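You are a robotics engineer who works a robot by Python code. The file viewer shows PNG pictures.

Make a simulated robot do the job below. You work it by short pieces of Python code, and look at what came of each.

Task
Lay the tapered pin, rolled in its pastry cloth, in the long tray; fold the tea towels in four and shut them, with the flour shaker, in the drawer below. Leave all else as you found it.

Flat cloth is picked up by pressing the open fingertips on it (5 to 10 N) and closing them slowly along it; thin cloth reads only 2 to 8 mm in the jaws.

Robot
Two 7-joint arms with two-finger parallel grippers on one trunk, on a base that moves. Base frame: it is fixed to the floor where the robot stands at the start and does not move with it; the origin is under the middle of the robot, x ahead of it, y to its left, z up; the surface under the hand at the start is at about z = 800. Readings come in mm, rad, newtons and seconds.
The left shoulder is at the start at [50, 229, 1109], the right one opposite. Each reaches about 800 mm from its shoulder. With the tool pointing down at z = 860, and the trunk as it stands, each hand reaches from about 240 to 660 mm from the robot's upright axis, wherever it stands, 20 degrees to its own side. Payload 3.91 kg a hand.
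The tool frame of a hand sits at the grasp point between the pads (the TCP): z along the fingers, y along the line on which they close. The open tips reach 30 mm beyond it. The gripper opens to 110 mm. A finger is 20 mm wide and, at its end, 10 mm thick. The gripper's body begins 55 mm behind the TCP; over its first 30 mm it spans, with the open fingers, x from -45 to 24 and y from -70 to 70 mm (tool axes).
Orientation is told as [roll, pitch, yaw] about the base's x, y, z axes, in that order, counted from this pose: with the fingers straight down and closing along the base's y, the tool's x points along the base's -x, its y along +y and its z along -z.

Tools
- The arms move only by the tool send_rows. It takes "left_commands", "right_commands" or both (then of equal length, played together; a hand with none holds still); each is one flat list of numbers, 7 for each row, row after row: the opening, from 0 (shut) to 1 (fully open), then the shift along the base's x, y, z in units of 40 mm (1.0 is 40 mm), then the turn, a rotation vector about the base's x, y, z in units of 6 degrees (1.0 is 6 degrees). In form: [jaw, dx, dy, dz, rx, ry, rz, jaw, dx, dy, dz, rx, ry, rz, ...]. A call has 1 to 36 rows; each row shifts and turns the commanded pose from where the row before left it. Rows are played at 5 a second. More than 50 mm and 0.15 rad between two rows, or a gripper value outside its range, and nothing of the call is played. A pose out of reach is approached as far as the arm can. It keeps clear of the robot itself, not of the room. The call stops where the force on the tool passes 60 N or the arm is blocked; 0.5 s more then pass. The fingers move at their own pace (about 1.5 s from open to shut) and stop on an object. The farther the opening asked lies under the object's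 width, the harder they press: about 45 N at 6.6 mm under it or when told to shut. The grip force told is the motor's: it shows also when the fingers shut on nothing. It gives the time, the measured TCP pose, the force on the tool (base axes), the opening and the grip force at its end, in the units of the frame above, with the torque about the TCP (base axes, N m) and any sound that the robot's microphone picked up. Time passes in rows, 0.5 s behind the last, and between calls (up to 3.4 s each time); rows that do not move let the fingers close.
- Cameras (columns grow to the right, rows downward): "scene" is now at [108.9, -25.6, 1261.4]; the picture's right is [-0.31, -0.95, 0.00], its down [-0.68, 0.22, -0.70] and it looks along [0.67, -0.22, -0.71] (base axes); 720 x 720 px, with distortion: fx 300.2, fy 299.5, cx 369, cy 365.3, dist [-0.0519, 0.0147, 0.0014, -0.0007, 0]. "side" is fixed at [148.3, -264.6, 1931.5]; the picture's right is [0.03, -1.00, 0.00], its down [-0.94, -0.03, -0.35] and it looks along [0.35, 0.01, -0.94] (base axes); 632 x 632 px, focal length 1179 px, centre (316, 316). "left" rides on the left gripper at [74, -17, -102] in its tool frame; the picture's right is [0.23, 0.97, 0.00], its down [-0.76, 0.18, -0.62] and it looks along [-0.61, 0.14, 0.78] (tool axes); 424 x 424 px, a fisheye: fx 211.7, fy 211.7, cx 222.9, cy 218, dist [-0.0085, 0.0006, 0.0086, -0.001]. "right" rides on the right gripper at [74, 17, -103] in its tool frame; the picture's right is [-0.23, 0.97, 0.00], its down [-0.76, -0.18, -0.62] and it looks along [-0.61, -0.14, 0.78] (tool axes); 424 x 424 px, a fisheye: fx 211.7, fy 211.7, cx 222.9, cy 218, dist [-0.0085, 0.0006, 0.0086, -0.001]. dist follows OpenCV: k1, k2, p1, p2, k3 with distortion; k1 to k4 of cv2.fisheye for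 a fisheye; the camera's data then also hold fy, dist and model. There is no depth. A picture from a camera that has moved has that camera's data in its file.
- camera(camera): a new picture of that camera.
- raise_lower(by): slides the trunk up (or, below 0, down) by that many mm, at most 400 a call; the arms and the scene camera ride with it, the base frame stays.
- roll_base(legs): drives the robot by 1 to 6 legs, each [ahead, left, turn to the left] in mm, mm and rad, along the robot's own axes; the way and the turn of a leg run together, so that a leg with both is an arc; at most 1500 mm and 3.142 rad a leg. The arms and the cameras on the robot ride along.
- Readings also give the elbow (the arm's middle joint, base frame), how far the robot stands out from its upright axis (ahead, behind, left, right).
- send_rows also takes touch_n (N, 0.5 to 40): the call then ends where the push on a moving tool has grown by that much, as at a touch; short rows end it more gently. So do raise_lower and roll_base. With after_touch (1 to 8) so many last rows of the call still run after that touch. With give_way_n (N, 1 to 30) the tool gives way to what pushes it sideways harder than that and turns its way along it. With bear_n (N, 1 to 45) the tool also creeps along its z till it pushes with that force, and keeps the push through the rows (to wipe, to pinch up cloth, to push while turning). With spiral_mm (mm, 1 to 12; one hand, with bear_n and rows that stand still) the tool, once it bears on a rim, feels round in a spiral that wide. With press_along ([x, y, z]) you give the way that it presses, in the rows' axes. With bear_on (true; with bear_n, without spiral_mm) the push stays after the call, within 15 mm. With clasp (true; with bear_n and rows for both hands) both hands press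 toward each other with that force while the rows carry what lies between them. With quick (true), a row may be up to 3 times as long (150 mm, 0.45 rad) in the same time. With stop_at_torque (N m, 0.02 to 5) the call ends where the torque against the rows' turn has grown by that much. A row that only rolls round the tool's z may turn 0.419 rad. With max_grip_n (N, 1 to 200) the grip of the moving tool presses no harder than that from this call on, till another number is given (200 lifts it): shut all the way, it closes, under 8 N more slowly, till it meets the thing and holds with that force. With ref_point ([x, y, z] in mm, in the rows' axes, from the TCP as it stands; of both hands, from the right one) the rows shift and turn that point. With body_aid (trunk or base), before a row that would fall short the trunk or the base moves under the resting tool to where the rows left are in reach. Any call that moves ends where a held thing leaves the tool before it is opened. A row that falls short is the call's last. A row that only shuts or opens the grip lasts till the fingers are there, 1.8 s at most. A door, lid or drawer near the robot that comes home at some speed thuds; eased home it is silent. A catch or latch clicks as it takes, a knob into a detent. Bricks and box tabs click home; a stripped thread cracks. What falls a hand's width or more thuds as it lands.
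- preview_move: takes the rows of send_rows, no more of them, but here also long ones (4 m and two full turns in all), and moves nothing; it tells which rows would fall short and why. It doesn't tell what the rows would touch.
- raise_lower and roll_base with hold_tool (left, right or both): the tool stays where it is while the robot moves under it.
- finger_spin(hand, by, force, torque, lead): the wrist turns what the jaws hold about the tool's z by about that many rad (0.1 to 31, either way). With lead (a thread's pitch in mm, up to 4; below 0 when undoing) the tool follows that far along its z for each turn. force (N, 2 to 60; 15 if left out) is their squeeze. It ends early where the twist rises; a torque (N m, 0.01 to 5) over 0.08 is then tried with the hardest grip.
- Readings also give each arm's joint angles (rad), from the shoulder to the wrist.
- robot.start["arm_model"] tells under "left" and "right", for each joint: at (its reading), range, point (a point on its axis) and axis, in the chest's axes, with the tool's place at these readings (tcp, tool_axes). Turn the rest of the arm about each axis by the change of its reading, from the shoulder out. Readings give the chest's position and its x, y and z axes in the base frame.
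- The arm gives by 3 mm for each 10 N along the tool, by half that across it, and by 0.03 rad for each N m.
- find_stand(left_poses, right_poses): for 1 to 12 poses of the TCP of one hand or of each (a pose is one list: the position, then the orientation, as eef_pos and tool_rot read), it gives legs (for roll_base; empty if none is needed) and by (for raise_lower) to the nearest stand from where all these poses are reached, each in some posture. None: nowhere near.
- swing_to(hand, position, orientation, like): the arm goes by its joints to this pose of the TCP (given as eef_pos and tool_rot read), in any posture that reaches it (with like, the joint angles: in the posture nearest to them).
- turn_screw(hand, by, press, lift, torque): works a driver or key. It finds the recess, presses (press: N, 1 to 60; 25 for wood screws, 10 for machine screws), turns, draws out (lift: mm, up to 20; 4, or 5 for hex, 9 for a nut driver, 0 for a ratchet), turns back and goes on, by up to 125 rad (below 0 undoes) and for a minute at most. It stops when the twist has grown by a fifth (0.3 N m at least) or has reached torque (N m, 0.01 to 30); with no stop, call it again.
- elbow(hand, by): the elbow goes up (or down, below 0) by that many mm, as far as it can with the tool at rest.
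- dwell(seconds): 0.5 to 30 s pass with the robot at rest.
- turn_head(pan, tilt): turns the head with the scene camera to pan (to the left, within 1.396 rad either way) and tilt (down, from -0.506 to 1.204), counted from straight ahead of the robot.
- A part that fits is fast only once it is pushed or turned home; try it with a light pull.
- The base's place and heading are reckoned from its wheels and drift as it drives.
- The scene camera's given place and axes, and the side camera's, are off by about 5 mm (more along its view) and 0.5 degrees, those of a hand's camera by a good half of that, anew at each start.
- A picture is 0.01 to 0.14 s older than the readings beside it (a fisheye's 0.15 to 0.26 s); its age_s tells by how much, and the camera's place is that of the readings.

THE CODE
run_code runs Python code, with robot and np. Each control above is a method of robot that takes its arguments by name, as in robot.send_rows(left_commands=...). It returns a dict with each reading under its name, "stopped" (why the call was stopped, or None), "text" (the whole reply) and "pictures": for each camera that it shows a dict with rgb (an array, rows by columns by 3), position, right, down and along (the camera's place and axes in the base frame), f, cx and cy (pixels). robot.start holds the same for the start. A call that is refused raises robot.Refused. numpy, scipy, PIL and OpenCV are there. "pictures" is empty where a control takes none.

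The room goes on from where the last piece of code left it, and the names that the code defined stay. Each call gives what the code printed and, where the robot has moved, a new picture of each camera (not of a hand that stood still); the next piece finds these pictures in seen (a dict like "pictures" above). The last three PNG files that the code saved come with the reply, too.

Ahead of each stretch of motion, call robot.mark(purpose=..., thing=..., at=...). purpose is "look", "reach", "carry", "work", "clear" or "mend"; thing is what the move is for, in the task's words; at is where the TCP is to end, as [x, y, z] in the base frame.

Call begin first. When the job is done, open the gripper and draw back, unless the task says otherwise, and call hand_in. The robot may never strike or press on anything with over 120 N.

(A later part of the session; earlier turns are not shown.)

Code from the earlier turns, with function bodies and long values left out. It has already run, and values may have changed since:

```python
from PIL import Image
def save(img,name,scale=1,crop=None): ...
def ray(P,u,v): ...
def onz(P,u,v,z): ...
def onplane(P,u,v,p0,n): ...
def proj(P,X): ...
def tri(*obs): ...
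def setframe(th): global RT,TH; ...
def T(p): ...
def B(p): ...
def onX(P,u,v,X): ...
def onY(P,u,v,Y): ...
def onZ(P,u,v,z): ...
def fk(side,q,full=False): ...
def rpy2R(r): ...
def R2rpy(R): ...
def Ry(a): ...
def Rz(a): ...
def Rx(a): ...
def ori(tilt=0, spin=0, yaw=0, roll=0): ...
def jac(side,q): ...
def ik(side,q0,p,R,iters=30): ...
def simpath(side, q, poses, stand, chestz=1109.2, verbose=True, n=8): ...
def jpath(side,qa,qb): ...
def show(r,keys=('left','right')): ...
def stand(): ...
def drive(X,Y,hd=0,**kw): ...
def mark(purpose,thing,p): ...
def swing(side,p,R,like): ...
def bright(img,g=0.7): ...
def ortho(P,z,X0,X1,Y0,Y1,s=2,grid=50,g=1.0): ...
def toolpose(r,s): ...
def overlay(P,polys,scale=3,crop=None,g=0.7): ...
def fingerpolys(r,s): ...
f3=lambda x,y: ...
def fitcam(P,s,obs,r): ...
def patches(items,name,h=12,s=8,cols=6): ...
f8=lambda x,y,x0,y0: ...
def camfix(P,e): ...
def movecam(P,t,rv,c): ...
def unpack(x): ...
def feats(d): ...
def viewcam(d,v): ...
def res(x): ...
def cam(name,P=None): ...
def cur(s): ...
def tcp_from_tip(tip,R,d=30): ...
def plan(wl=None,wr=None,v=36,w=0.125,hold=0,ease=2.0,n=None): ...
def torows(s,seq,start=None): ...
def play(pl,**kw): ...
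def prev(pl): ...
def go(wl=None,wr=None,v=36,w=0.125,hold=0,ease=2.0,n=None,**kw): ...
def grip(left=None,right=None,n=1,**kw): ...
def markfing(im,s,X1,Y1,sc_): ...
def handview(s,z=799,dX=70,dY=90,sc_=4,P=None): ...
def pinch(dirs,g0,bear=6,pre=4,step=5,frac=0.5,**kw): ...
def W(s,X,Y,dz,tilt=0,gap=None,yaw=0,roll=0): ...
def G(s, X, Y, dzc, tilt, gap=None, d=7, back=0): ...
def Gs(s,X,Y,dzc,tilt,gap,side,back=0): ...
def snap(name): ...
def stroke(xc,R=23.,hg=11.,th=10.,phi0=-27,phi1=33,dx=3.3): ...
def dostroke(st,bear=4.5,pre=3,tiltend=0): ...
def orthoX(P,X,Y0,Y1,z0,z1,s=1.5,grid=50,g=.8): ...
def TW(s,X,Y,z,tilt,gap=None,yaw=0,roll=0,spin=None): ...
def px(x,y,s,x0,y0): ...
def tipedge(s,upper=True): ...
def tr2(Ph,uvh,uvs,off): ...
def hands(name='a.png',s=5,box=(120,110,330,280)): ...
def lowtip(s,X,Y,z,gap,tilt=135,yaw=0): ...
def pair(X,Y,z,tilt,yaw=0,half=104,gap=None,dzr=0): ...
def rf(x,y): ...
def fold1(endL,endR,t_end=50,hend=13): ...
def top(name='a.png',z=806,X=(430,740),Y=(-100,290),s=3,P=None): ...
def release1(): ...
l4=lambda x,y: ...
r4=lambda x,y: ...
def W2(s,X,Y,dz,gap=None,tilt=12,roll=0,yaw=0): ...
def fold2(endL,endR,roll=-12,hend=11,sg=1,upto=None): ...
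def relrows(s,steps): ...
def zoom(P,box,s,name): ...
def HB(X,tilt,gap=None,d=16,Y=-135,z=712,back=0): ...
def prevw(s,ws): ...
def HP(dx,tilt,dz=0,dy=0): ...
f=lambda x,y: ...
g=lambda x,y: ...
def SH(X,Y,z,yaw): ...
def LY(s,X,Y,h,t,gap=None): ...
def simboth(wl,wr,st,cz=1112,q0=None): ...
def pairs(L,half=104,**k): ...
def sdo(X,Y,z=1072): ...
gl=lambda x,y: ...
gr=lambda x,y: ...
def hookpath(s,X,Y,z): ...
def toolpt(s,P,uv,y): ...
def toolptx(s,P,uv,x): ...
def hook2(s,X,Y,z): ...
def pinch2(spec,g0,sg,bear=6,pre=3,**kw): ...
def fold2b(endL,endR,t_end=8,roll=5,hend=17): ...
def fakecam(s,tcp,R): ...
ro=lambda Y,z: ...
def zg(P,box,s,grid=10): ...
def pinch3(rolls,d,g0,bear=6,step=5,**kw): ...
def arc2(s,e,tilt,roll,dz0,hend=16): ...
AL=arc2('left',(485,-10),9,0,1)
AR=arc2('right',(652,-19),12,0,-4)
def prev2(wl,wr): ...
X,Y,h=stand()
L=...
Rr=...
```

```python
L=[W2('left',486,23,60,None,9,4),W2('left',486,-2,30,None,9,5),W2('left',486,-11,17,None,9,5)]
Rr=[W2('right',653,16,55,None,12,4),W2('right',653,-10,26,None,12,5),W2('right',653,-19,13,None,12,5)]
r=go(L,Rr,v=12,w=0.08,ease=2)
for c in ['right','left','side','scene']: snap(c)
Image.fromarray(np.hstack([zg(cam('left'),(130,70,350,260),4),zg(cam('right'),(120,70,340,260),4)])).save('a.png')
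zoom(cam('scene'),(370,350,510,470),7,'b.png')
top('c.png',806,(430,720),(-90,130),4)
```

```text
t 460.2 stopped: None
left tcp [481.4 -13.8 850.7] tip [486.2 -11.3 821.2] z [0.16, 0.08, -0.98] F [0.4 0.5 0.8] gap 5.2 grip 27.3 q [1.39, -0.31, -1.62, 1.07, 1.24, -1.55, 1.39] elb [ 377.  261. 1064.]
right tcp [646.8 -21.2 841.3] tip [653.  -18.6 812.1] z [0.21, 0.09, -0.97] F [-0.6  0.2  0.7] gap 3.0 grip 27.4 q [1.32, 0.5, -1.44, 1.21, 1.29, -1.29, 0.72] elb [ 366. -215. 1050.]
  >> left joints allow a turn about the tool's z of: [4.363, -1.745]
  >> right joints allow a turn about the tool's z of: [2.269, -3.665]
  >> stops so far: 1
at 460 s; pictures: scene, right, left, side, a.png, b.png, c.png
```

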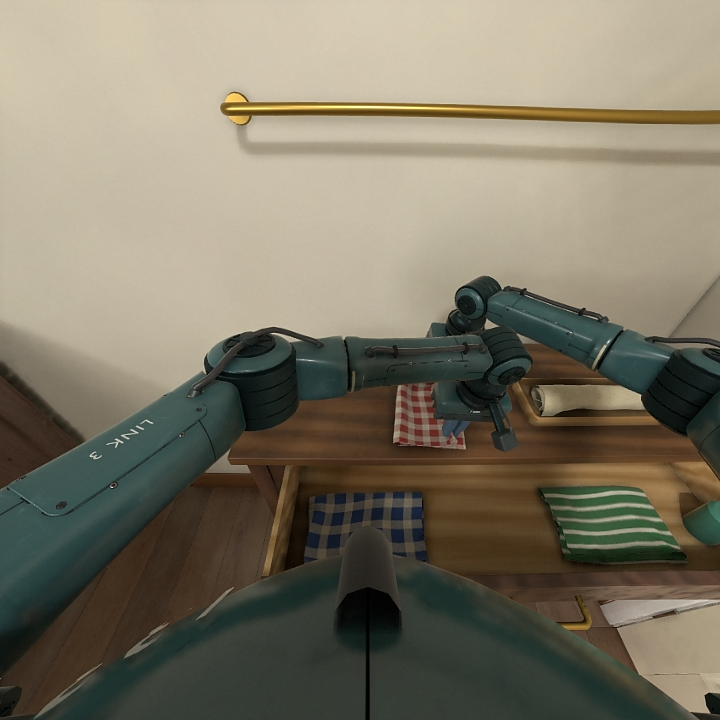

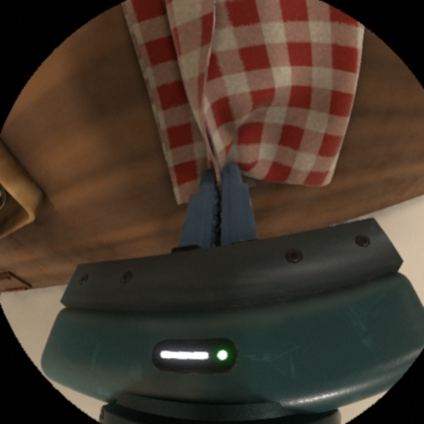

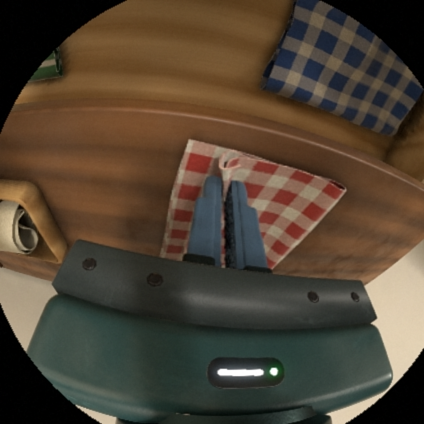

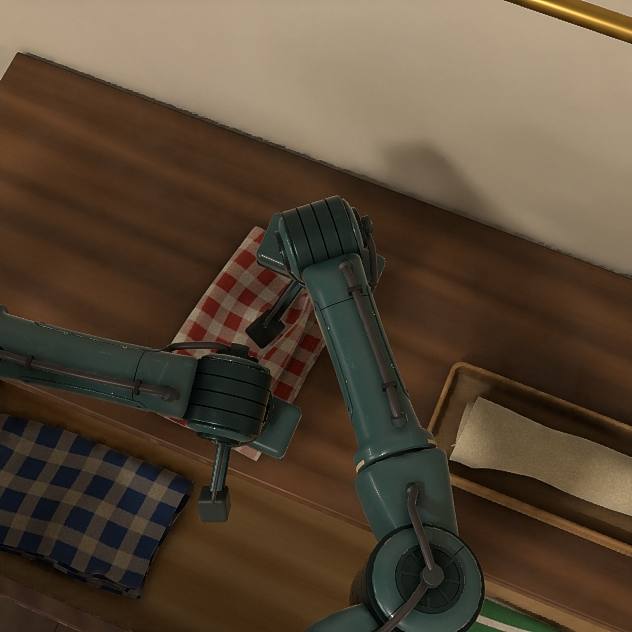

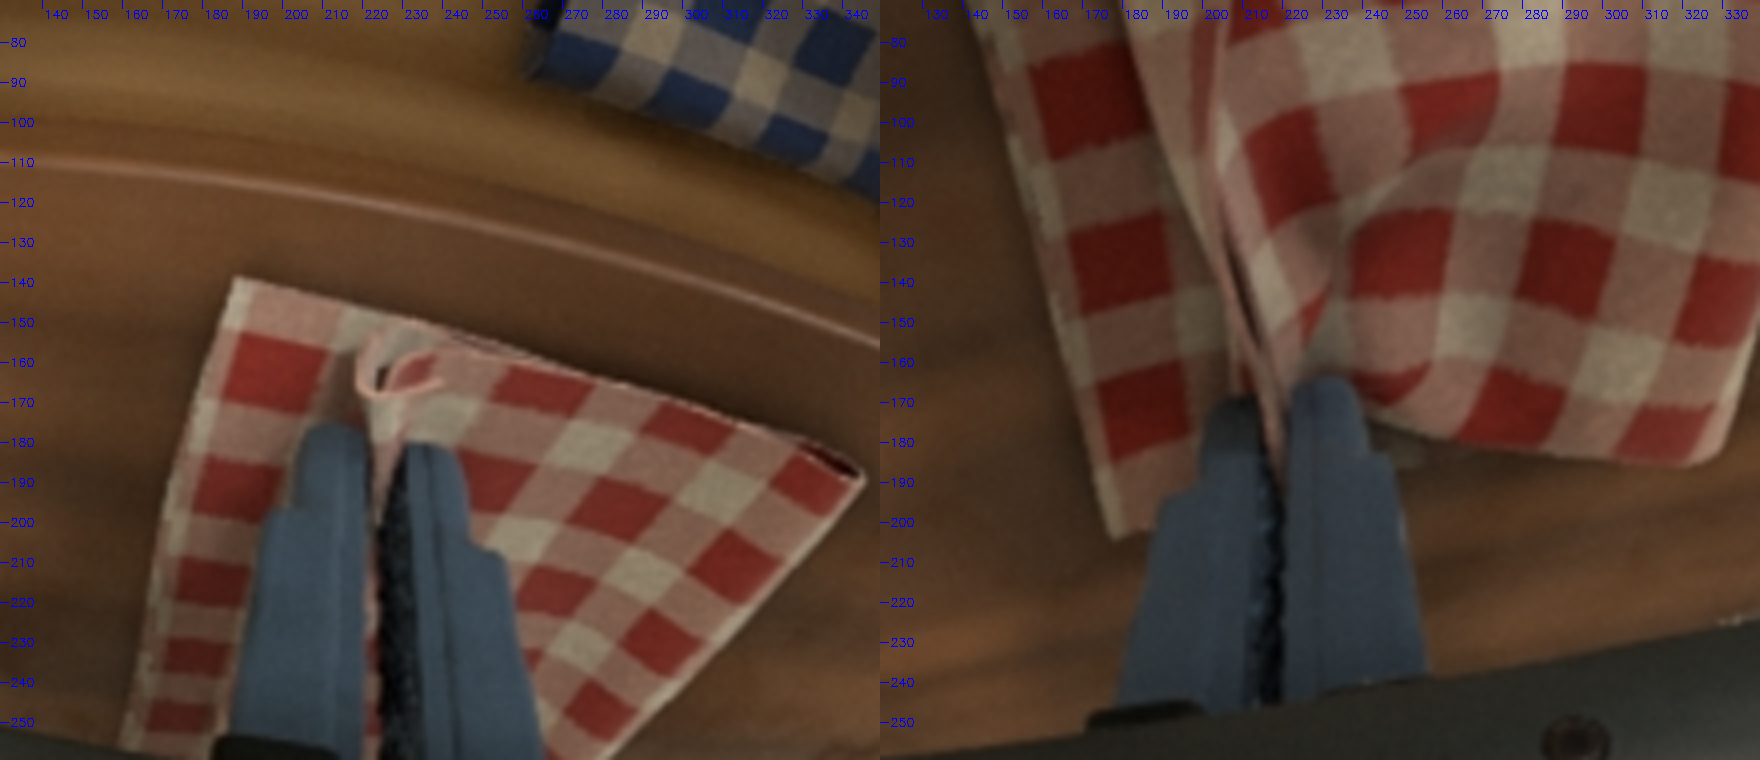

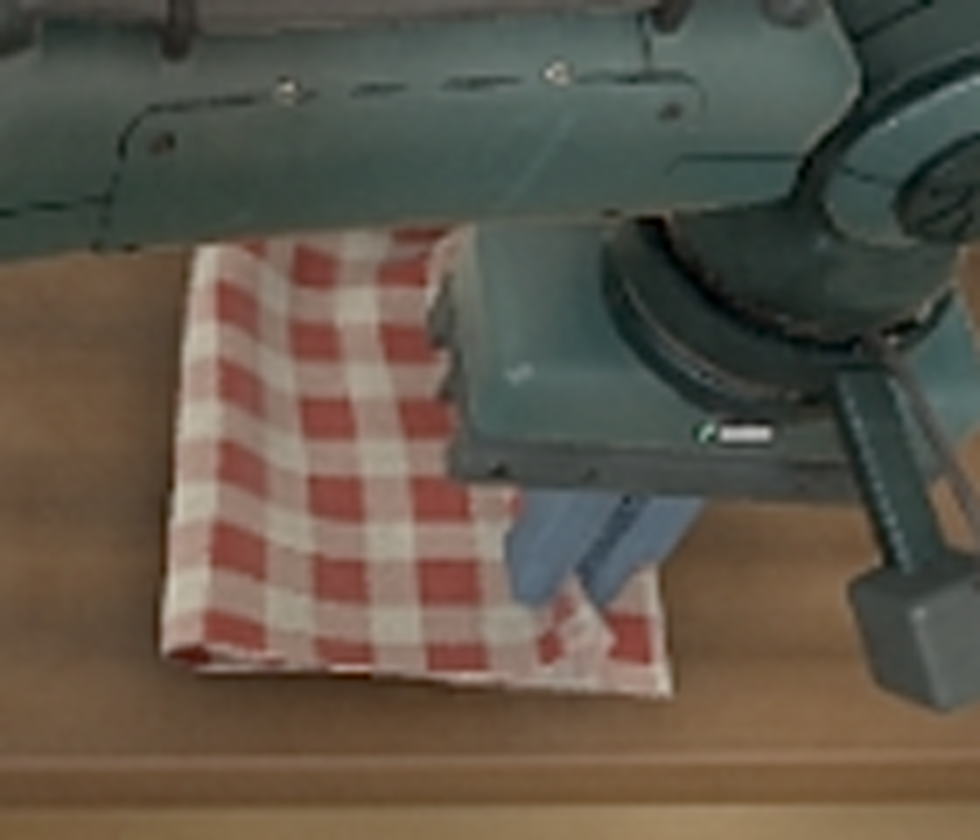

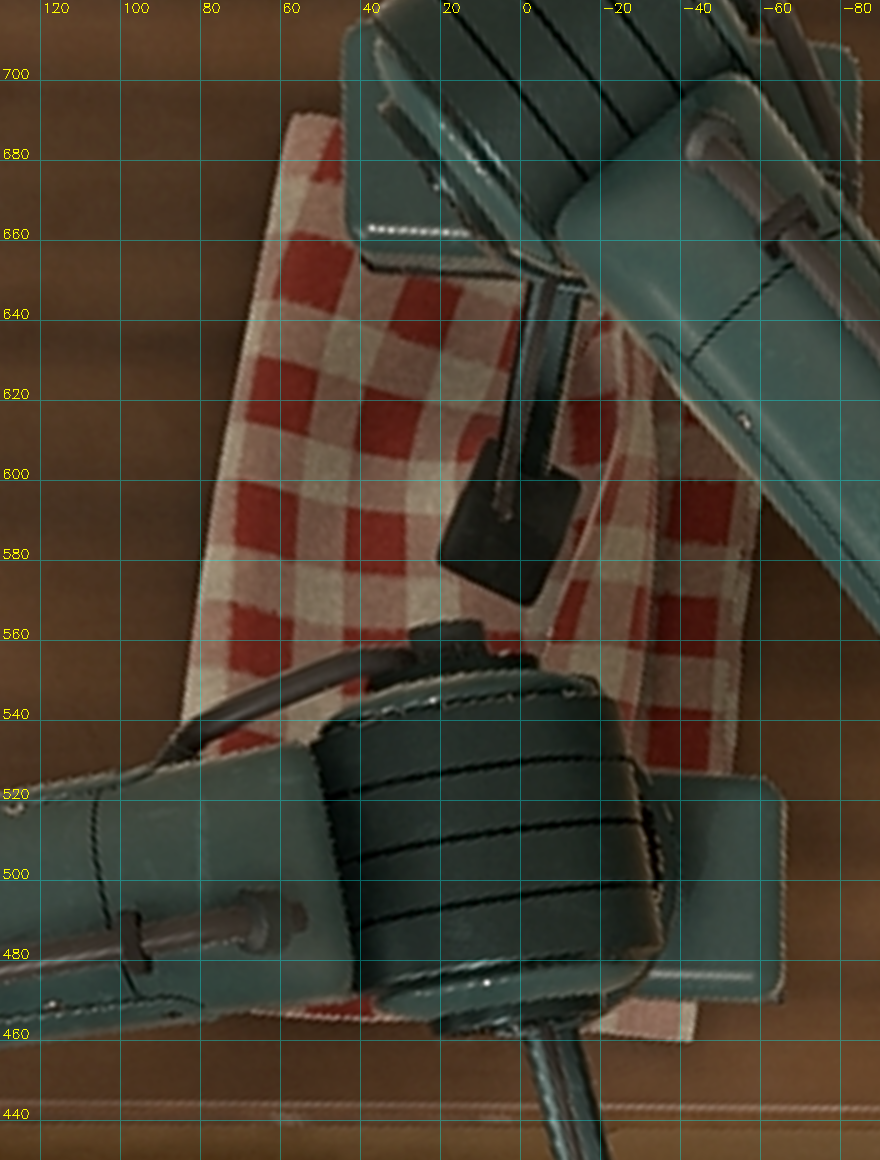

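```python
mark('work','red tea towel: stroke the edge flat',W2('left',486,-58,7,40,9,-2)[0])
L=[W2('left',486,-20,17,23,9,4),W2('left',486,-29,17,40,9,3)]
Rr=[W2('right',653,-29,13,23,12,4),W2('right',653,-38,13,40,12,3)]
go(L,Rr,n=3,ease=.1,hold=1)
for c in ['right','left']: snap(c)
im1=np.hstack([zg(cam('left'),(130,70,350,260),4),zg(cam('right'),(120,70,340,260),4)])
Image.fromarray(im1).save('a.png')
```

```text
t 461.3 stopped: None
left tcp [481.4 -30.9 850.7] tip [486.  -29.1 821.1] z [0.15, 0.06, -0.99] F [0.5 0.3 0.3] gap 40.0 grip 0.2 q [1.4, -0.36, -1.59, 0.99, 1.25, -1.54, 1.37] elb [ 372.  246. 1059.]
right tcp [647.2 -39.7 841.8] tip [653.5 -38.2 812.5] z [0.21, 0.05, -0.98] F [-0.4  0.3  0.4] gap 40.0 grip 0.0 q [1.34, 0.53, -1.45, 1.23, 1.29, -1.32, 0.7] elb [ 363. -224. 1049.]
  >> left joints allow a turn about the tool's z of: [4.363, -1.745]
  >> right joints allow a turn about the tool's z of: [2.269, -3.665]
  >> stops so far: 1
at 461 s; pictures: scene, right, left, side, a.png
```

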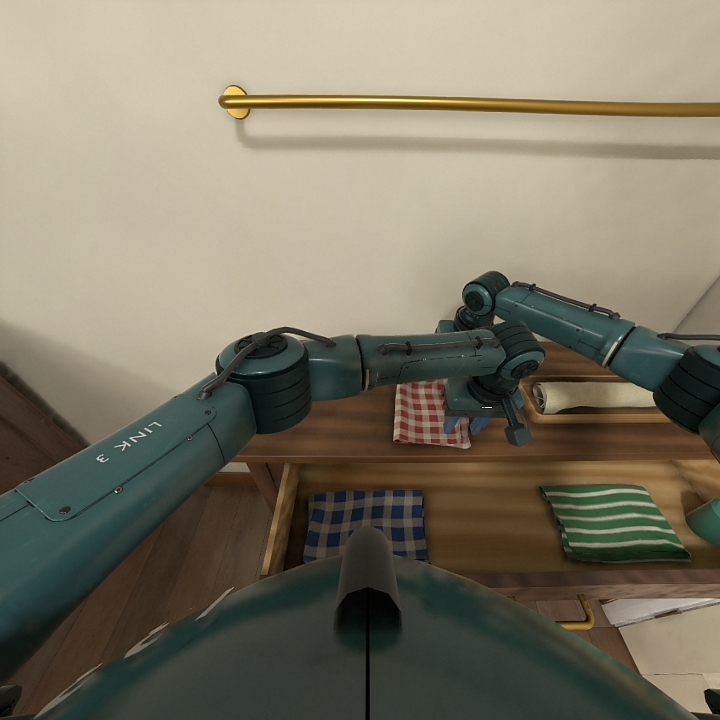

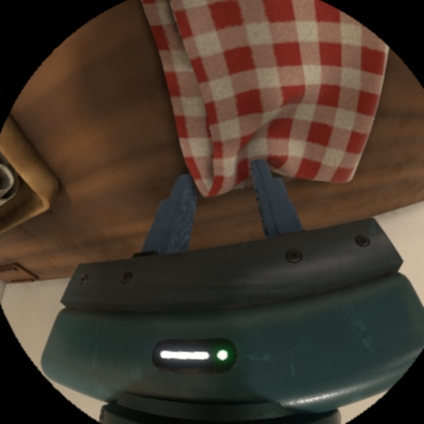

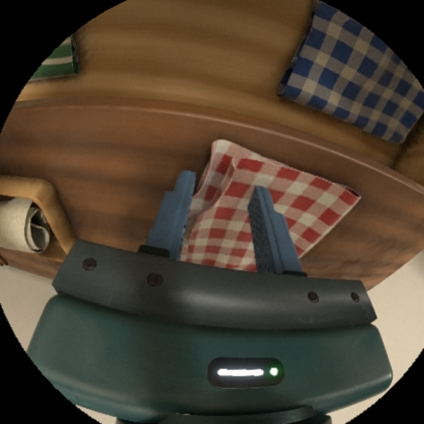

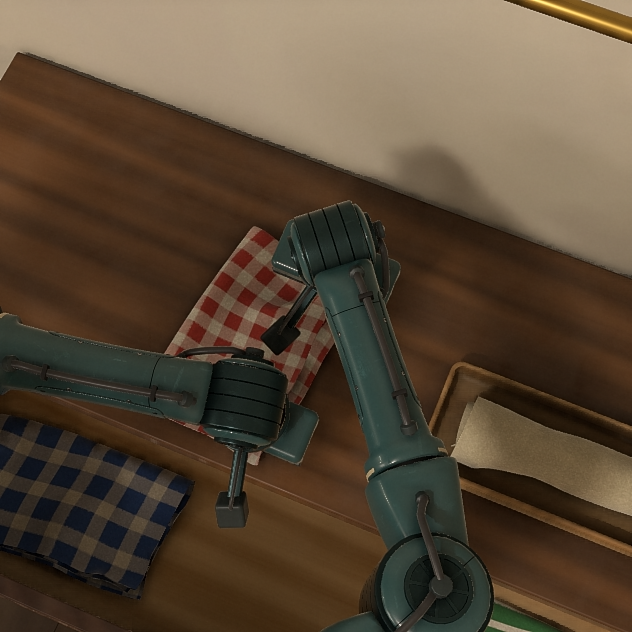

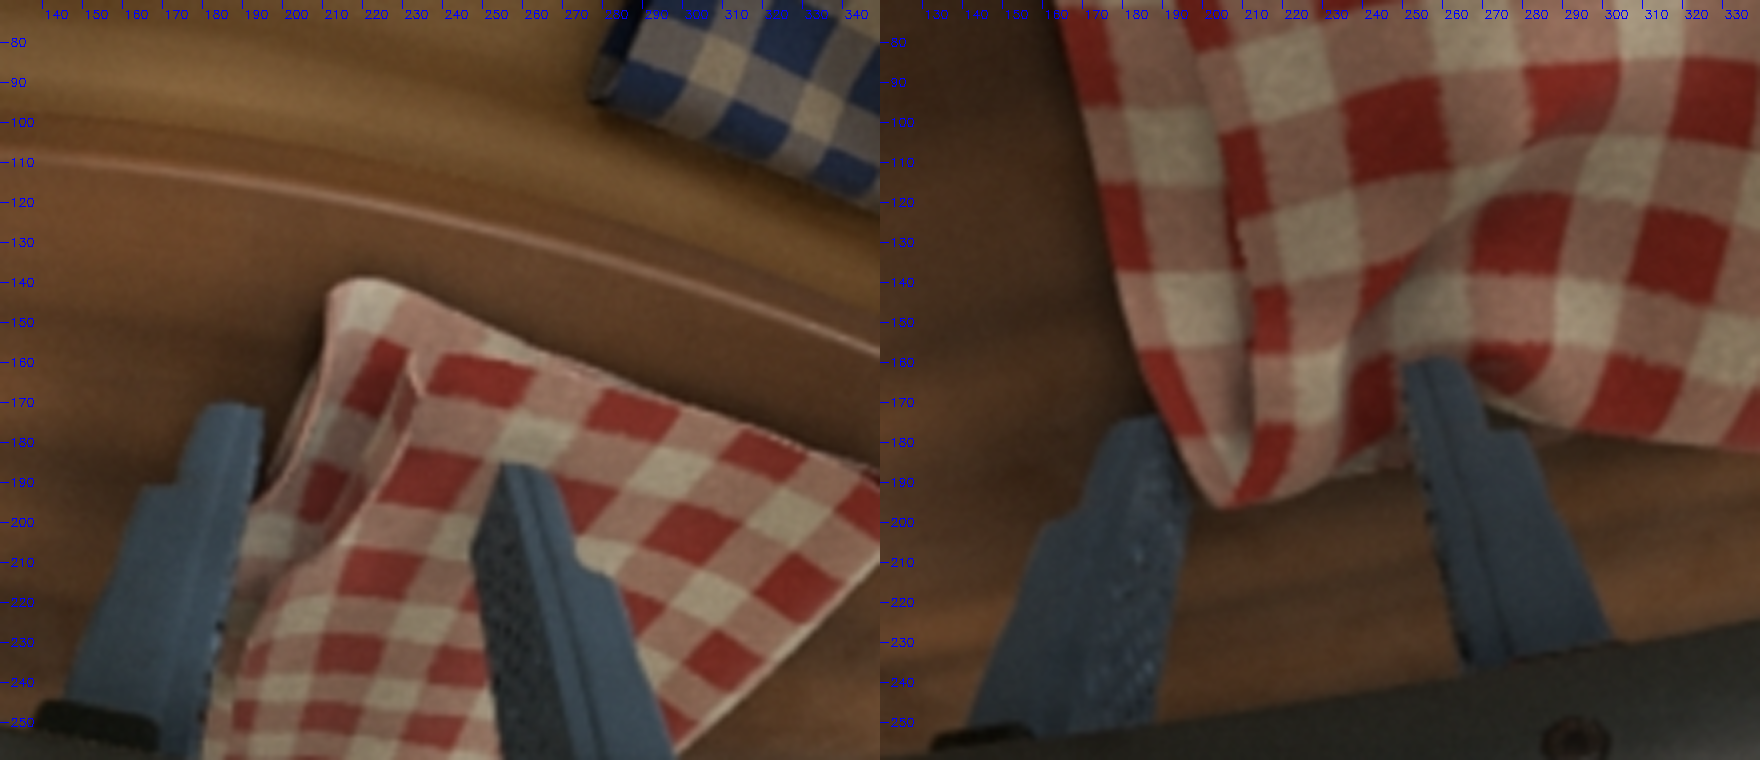

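```python
L=[W2('left',486,-40,12,40,9,-1),W2('left',486,-57,9,40,9,-6)]
Rr=[W2('right',653,-48,7,40,12,-1),W2('right',652,-64,4,40,12,-6)]
prev2(L,Rr)
go(L,Rr,v=6,w=0.05,ease=1)
L=[W2('left',486,-52,40,40,9,-7),TW('left',490,60,890,12,44,spin=-30,roll=-4),TW('left',500,150,905,14,50,spin=-55)]
Rr=[W2('right',650,-64,40,40,12,-4),TW('right',610,-70,880,8,46,spin=35),TW('right',580,-60,890,4,50,spin=70)]
prev2(L,Rr)
mark('clear','red tea towel: after the second fold',Rr[-1][0])
r=go(L,Rr,v=22,w=0.1,ease=2.5)
for c in ['right','left','side','scene']: snap(c)
top('a.png',806,(430,720),(-90,130),4)
Image.fromarray(ortho(cam('scene'),806,430,720,-90,130,4,grid=20,g=.85)).save('b.png')
zoom(cam('right'),(100,60,400,290),4,'c.png')
```

```text
every row is in reach
t 462.8 stopped: None
left tcp [481.5 -53.4 842.8] tip [486.2 -56.5 813.3] z [0.16, -0.1, -0.98] F [0.8 0.7 1.1] gap 40.0 grip 0.5 q [1.34, -0.33, -1.56, 1.04, 1.21, -1.4, 1.39] elb [ 372.  256. 1045.]
right tcp [645.4 -61.4 833.2] tip [651.7 -64.4 804. ] z [0.21, -0.1, -0.97] F [-0.5  0.5  0.4] gap 40.0 grip 0.4 q [1.36, 0.52, -1.51, 1.23, 1.19, -1.38, 0.73] elb [ 365. -220. 1052.]
  >> left joints allow a turn about the tool's z of: [4.363, -1.745]
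  >> right joints allow a turn about the tool's z of: [2.443, -3.665]
  >> stops so far: 1
every row is in reach
t 466.7 stopped: None
left tcp [492.3 149.8 933.4] tip [499.6 149.8 904.3] z [0.24, -0.0, -0.97] F [0.6 0.2 0.7] gap 50.0 grip 0.1 q [1.58, 0.3, -1.55, 1.76, 1.34, -1.56, 0.51] elb [ 396.  447. 1112.]
right tcp [577.9 -59.8 919.8] tip [580.1 -59.9 889.9] z [0.07, -0.0, -1.0] F [-0.2 -0.1  0.3] gap 50.0 grip 0.0 q [1.5, 0.69, -1.47, 1.51, 1.46, -1.58, -0.41] elb [ 345. -264. 1093.]
  >> left joints allow a turn about the tool's z of: [3.491, -2.618]
  >> right joints allow a turn about the tool's z of: [3.316, -2.443]
  >> stops so far: 1
at 467 s; pictures: scene, right, left, side, a.png, b.png, c.png
```

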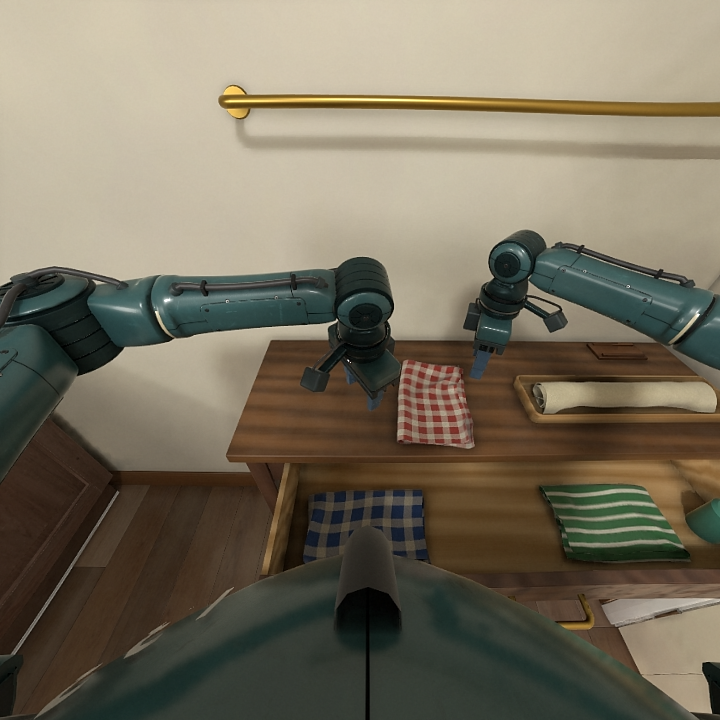

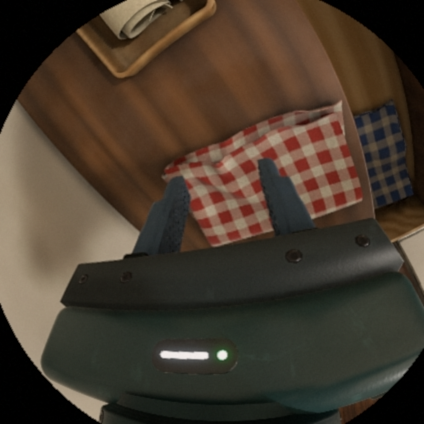

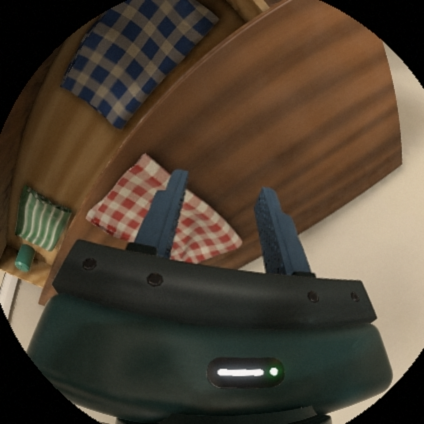

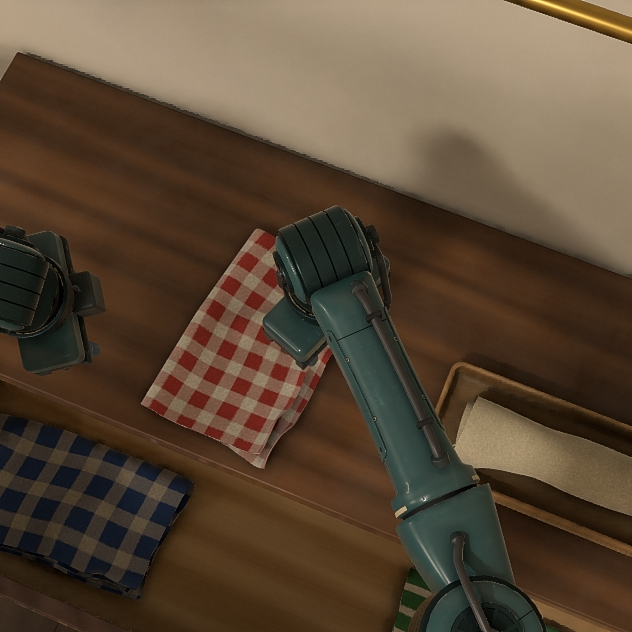

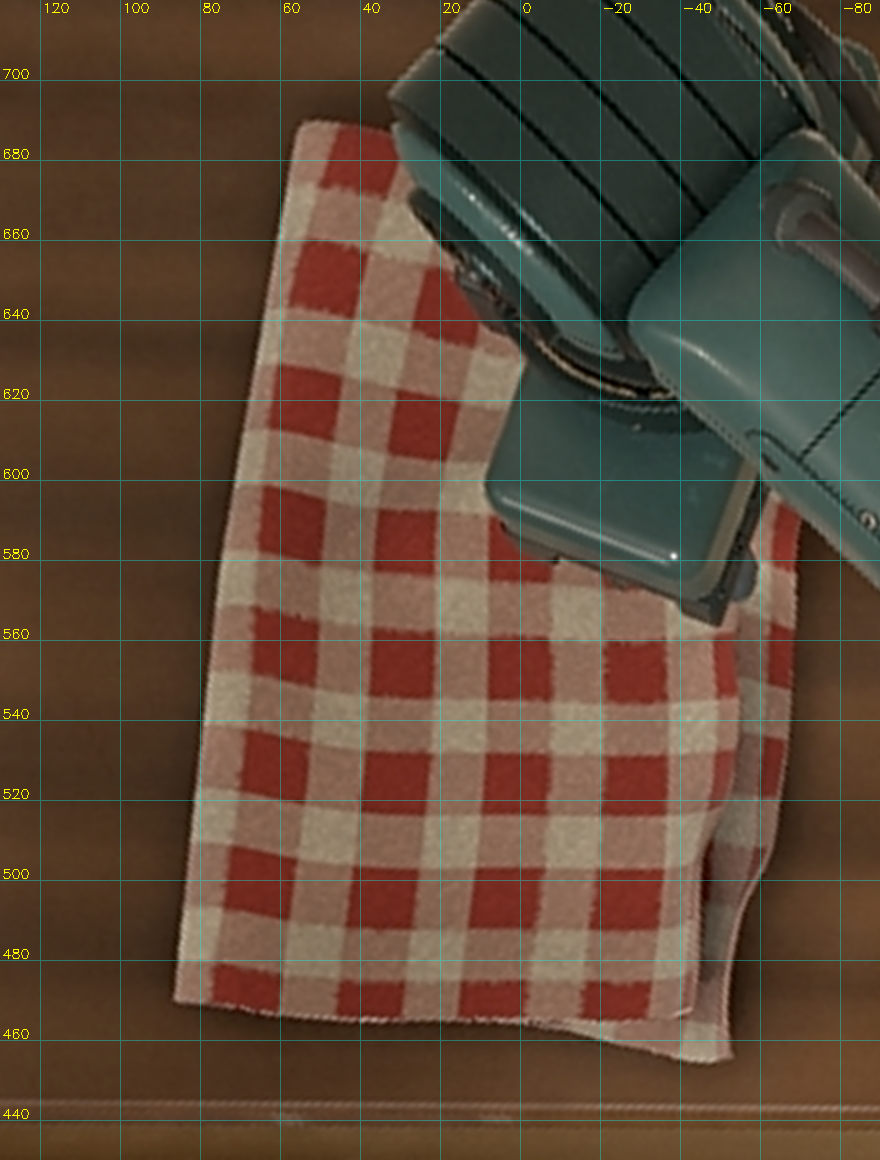

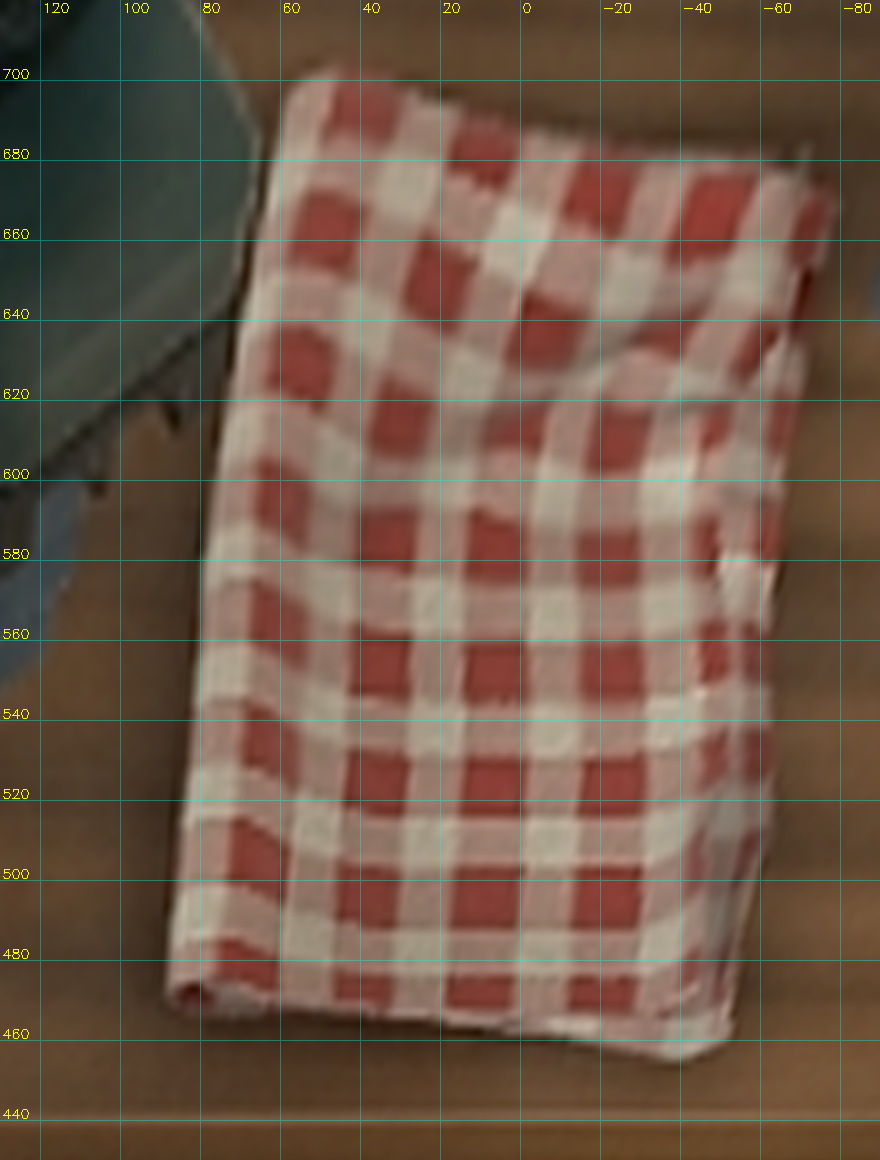

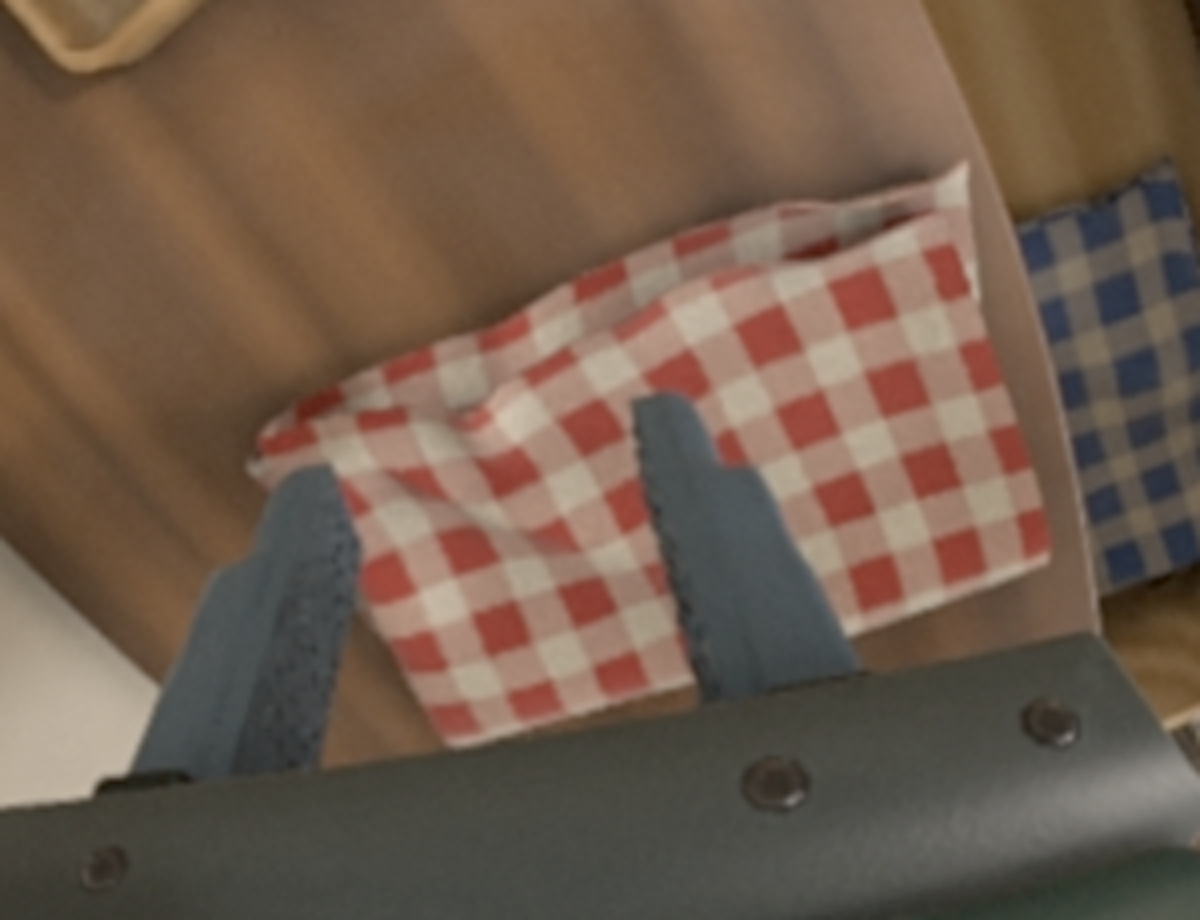

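```python
mark('reach','red tea towel: press its middle to slide it to the edge',TW('right',538,24,800,0,50,-6)[0])
r=show(drive(2,143,0)); print(stand())
wl=[TW('left',440,280,935,14,50,spin=-55),TW('left',420,380,955,14,50,spin=-55)]
wr=[TW('right',538,-5,862,1,50,-9),TW('right',538,24,826,0,50,-6)]
prev2(wl,wr)
if not r['stopped']:
    go(wl,wr,v=22,w=0.1,ease=2.5)
    r=go(None,[TW('right',538,24,790,0,50,-6)],v=5,ease=.1,touch_n=2.5)
    for c in ['side','right']: snap(c)
    top('a.png',806,(430,720),(-90,130),3)
    Image.fromarray(handview('right',800,150,110,3)).save('b.png')
```

```text
t 467.8 stopped: None
left tcp [451.3 151.5 933.8] tip [458.5 151.4 904.7] z [0.24, -0.0, -0.97] F [ 0.5 -0.   0.4] gap 50.0 grip 0.0 q [1.58, 0.3, -1.55, 1.76, 1.34, -1.56, 0.51] elb [ 354.  448. 1112.]
right tcp [537.9 -57.8 920.1] tip [540.  -57.8 890.2] z [0.07, -0.0, -1.0] F [-0.5 -0.2  0.4] gap 50.0 grip 0.1 q [1.5, 0.69, -1.47, 1.51, 1.46, -1.58, -0.41] elb [ 305. -263. 1093.]
  >> stops so far: 1
(np.float64(0.26363967538843885), np.float64(145.4238993223657), np.float64(0.361068729447353))
every row is in reach
t 471.0 stopped: None
left tcp [412.9 380.  984.1] tip [420.3 379.9 955. ] z [0.25, -0.0, -0.97] F [0.6 0.3 0.7] gap 50.0 grip 0.2 q [1.63, 1.07, -1.42, 2.17, 1.48, -1.6, 0.14] elb [ 217.  638. 1122.]
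right tcp [538.3  24.4 855.5] tip [538.2  24.4 825.5] z [-0.0, 0.0, -1.0] F [-0.2  0.2  0.2] gap 50.0 grip 0.0 q [1.4, 0.45, -1.5, 1.35, 1.42, -1.53, -0.56] elb [ 337. -199. 1061.]
  >> left joints allow a turn about the tool's z of: [3.142, -2.793]
  >> right joints allow a turn about the tool's z of: [3.491, -2.443]
  >> stops so far: 1
t 473.1 stopped: stopped in row 8 (right hand): the force on the tool changed by as much as was asked; the commanded pose now lies on the row's line, as far along as the tool got
right tcp [537.6  24.1 828.7] tip [537.6  24.1 798.7] z [-0.0, 0.0, -1.0] F [ 0.1 -0.4  1.9] gap 50.0 grip 0.1 q [1.35, 0.44, -1.51, 1.33, 1.39, -1.49, -0.58] elb [ 335. -196. 1048.]
  >> right joints allow a turn about the tool's z of: [3.665, -2.443]
  >> stops so far: 1
  >> stopped in row 8 (right hand): the force on the tool changed by as much as was asked; the commanded pose now lies on the row's line, as far along as the tool got
at 473 s; pictures: scene, right, left, side, a.png, b.png
```

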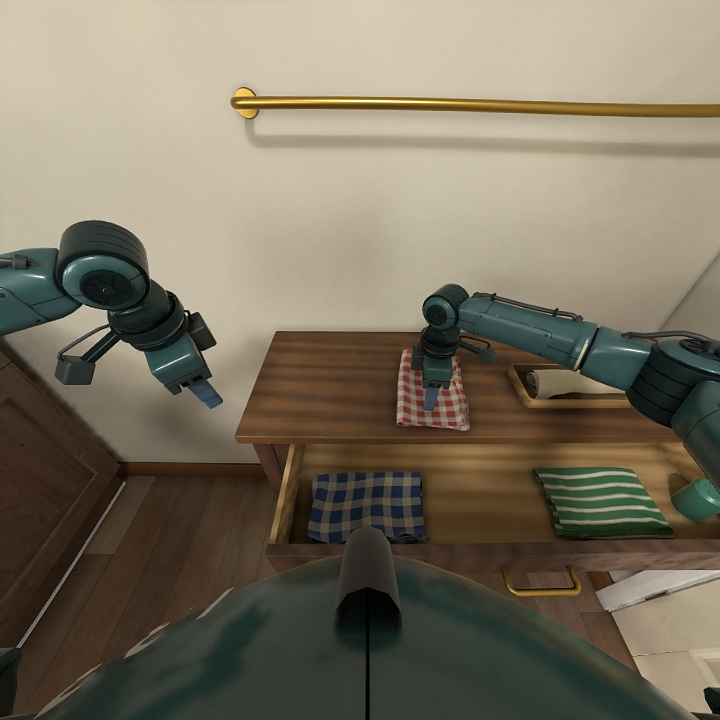

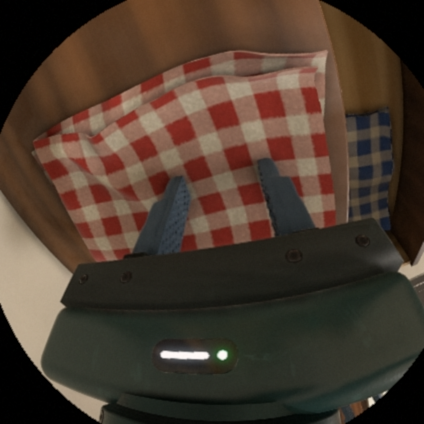

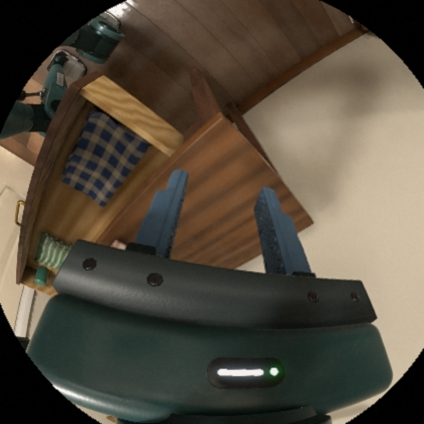

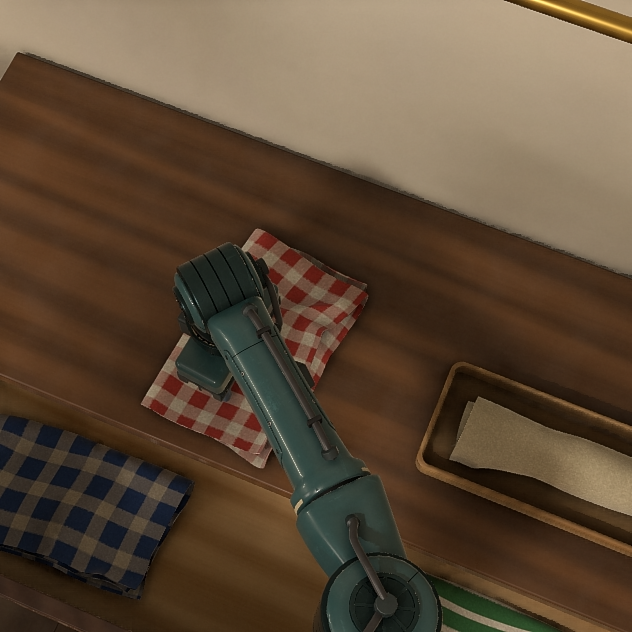

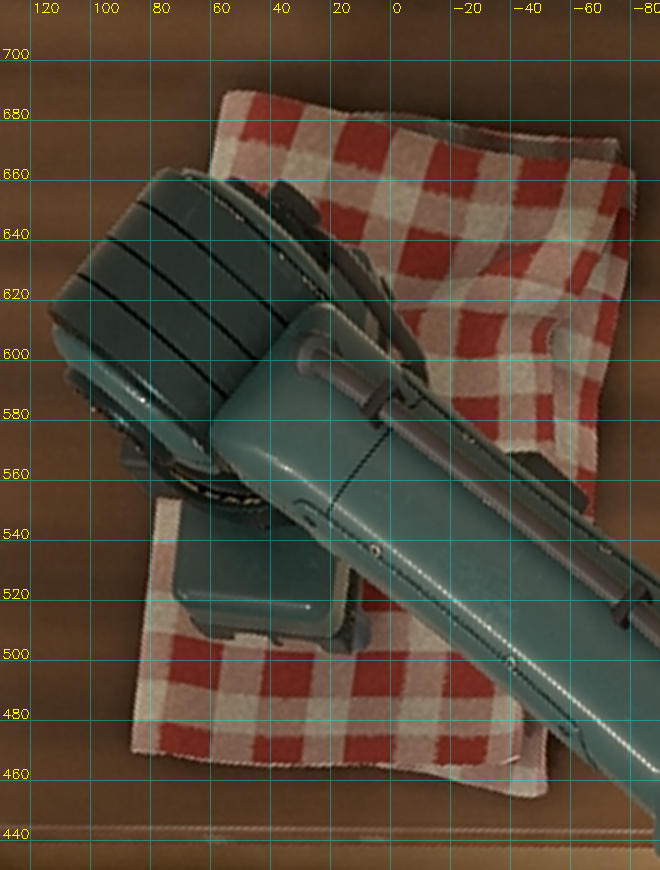

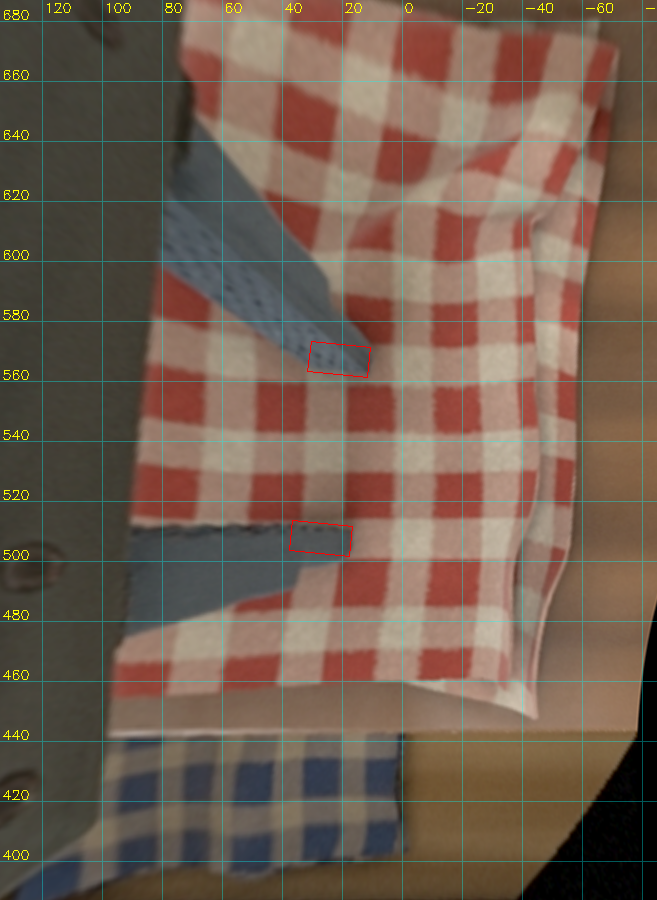

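```python
p,R=cur('right'); z=(p+30*R[:,2])[2]
wr=[TW('right',489,24,z,0,50,-0.5)]
mark('work','red tea towel: slide its hems over the table edge',wr[-1][0])
r=go(None,wr,v=8,ease=1.5,bear_n=3)
for c in ['side','right']: snap(c)
top('a.png',806,(380,670),(-90,130),3)
Image.fromarray(handview('right',800,150,110,3)).save('b.png')
```

```text
t 475.1 stopped: None
right tcp [490.4  23.6 829.7] tip [490.4  23.7 799.7] z [0.0, 0.0, -1.0] F [0.8 0.2 2.9] gap 50.0 grip 0.1 q [1.33, 0.54, -1.52, 1.58, 1.36, -1.5, -0.53] elb [ 322. -224. 1045.]
  >> right joints allow a turn about the tool's z of: [3.84, -2.443]
  >> stops so far: 1
at 475 s; pictures: scene, right, side, a.png, b.png
```

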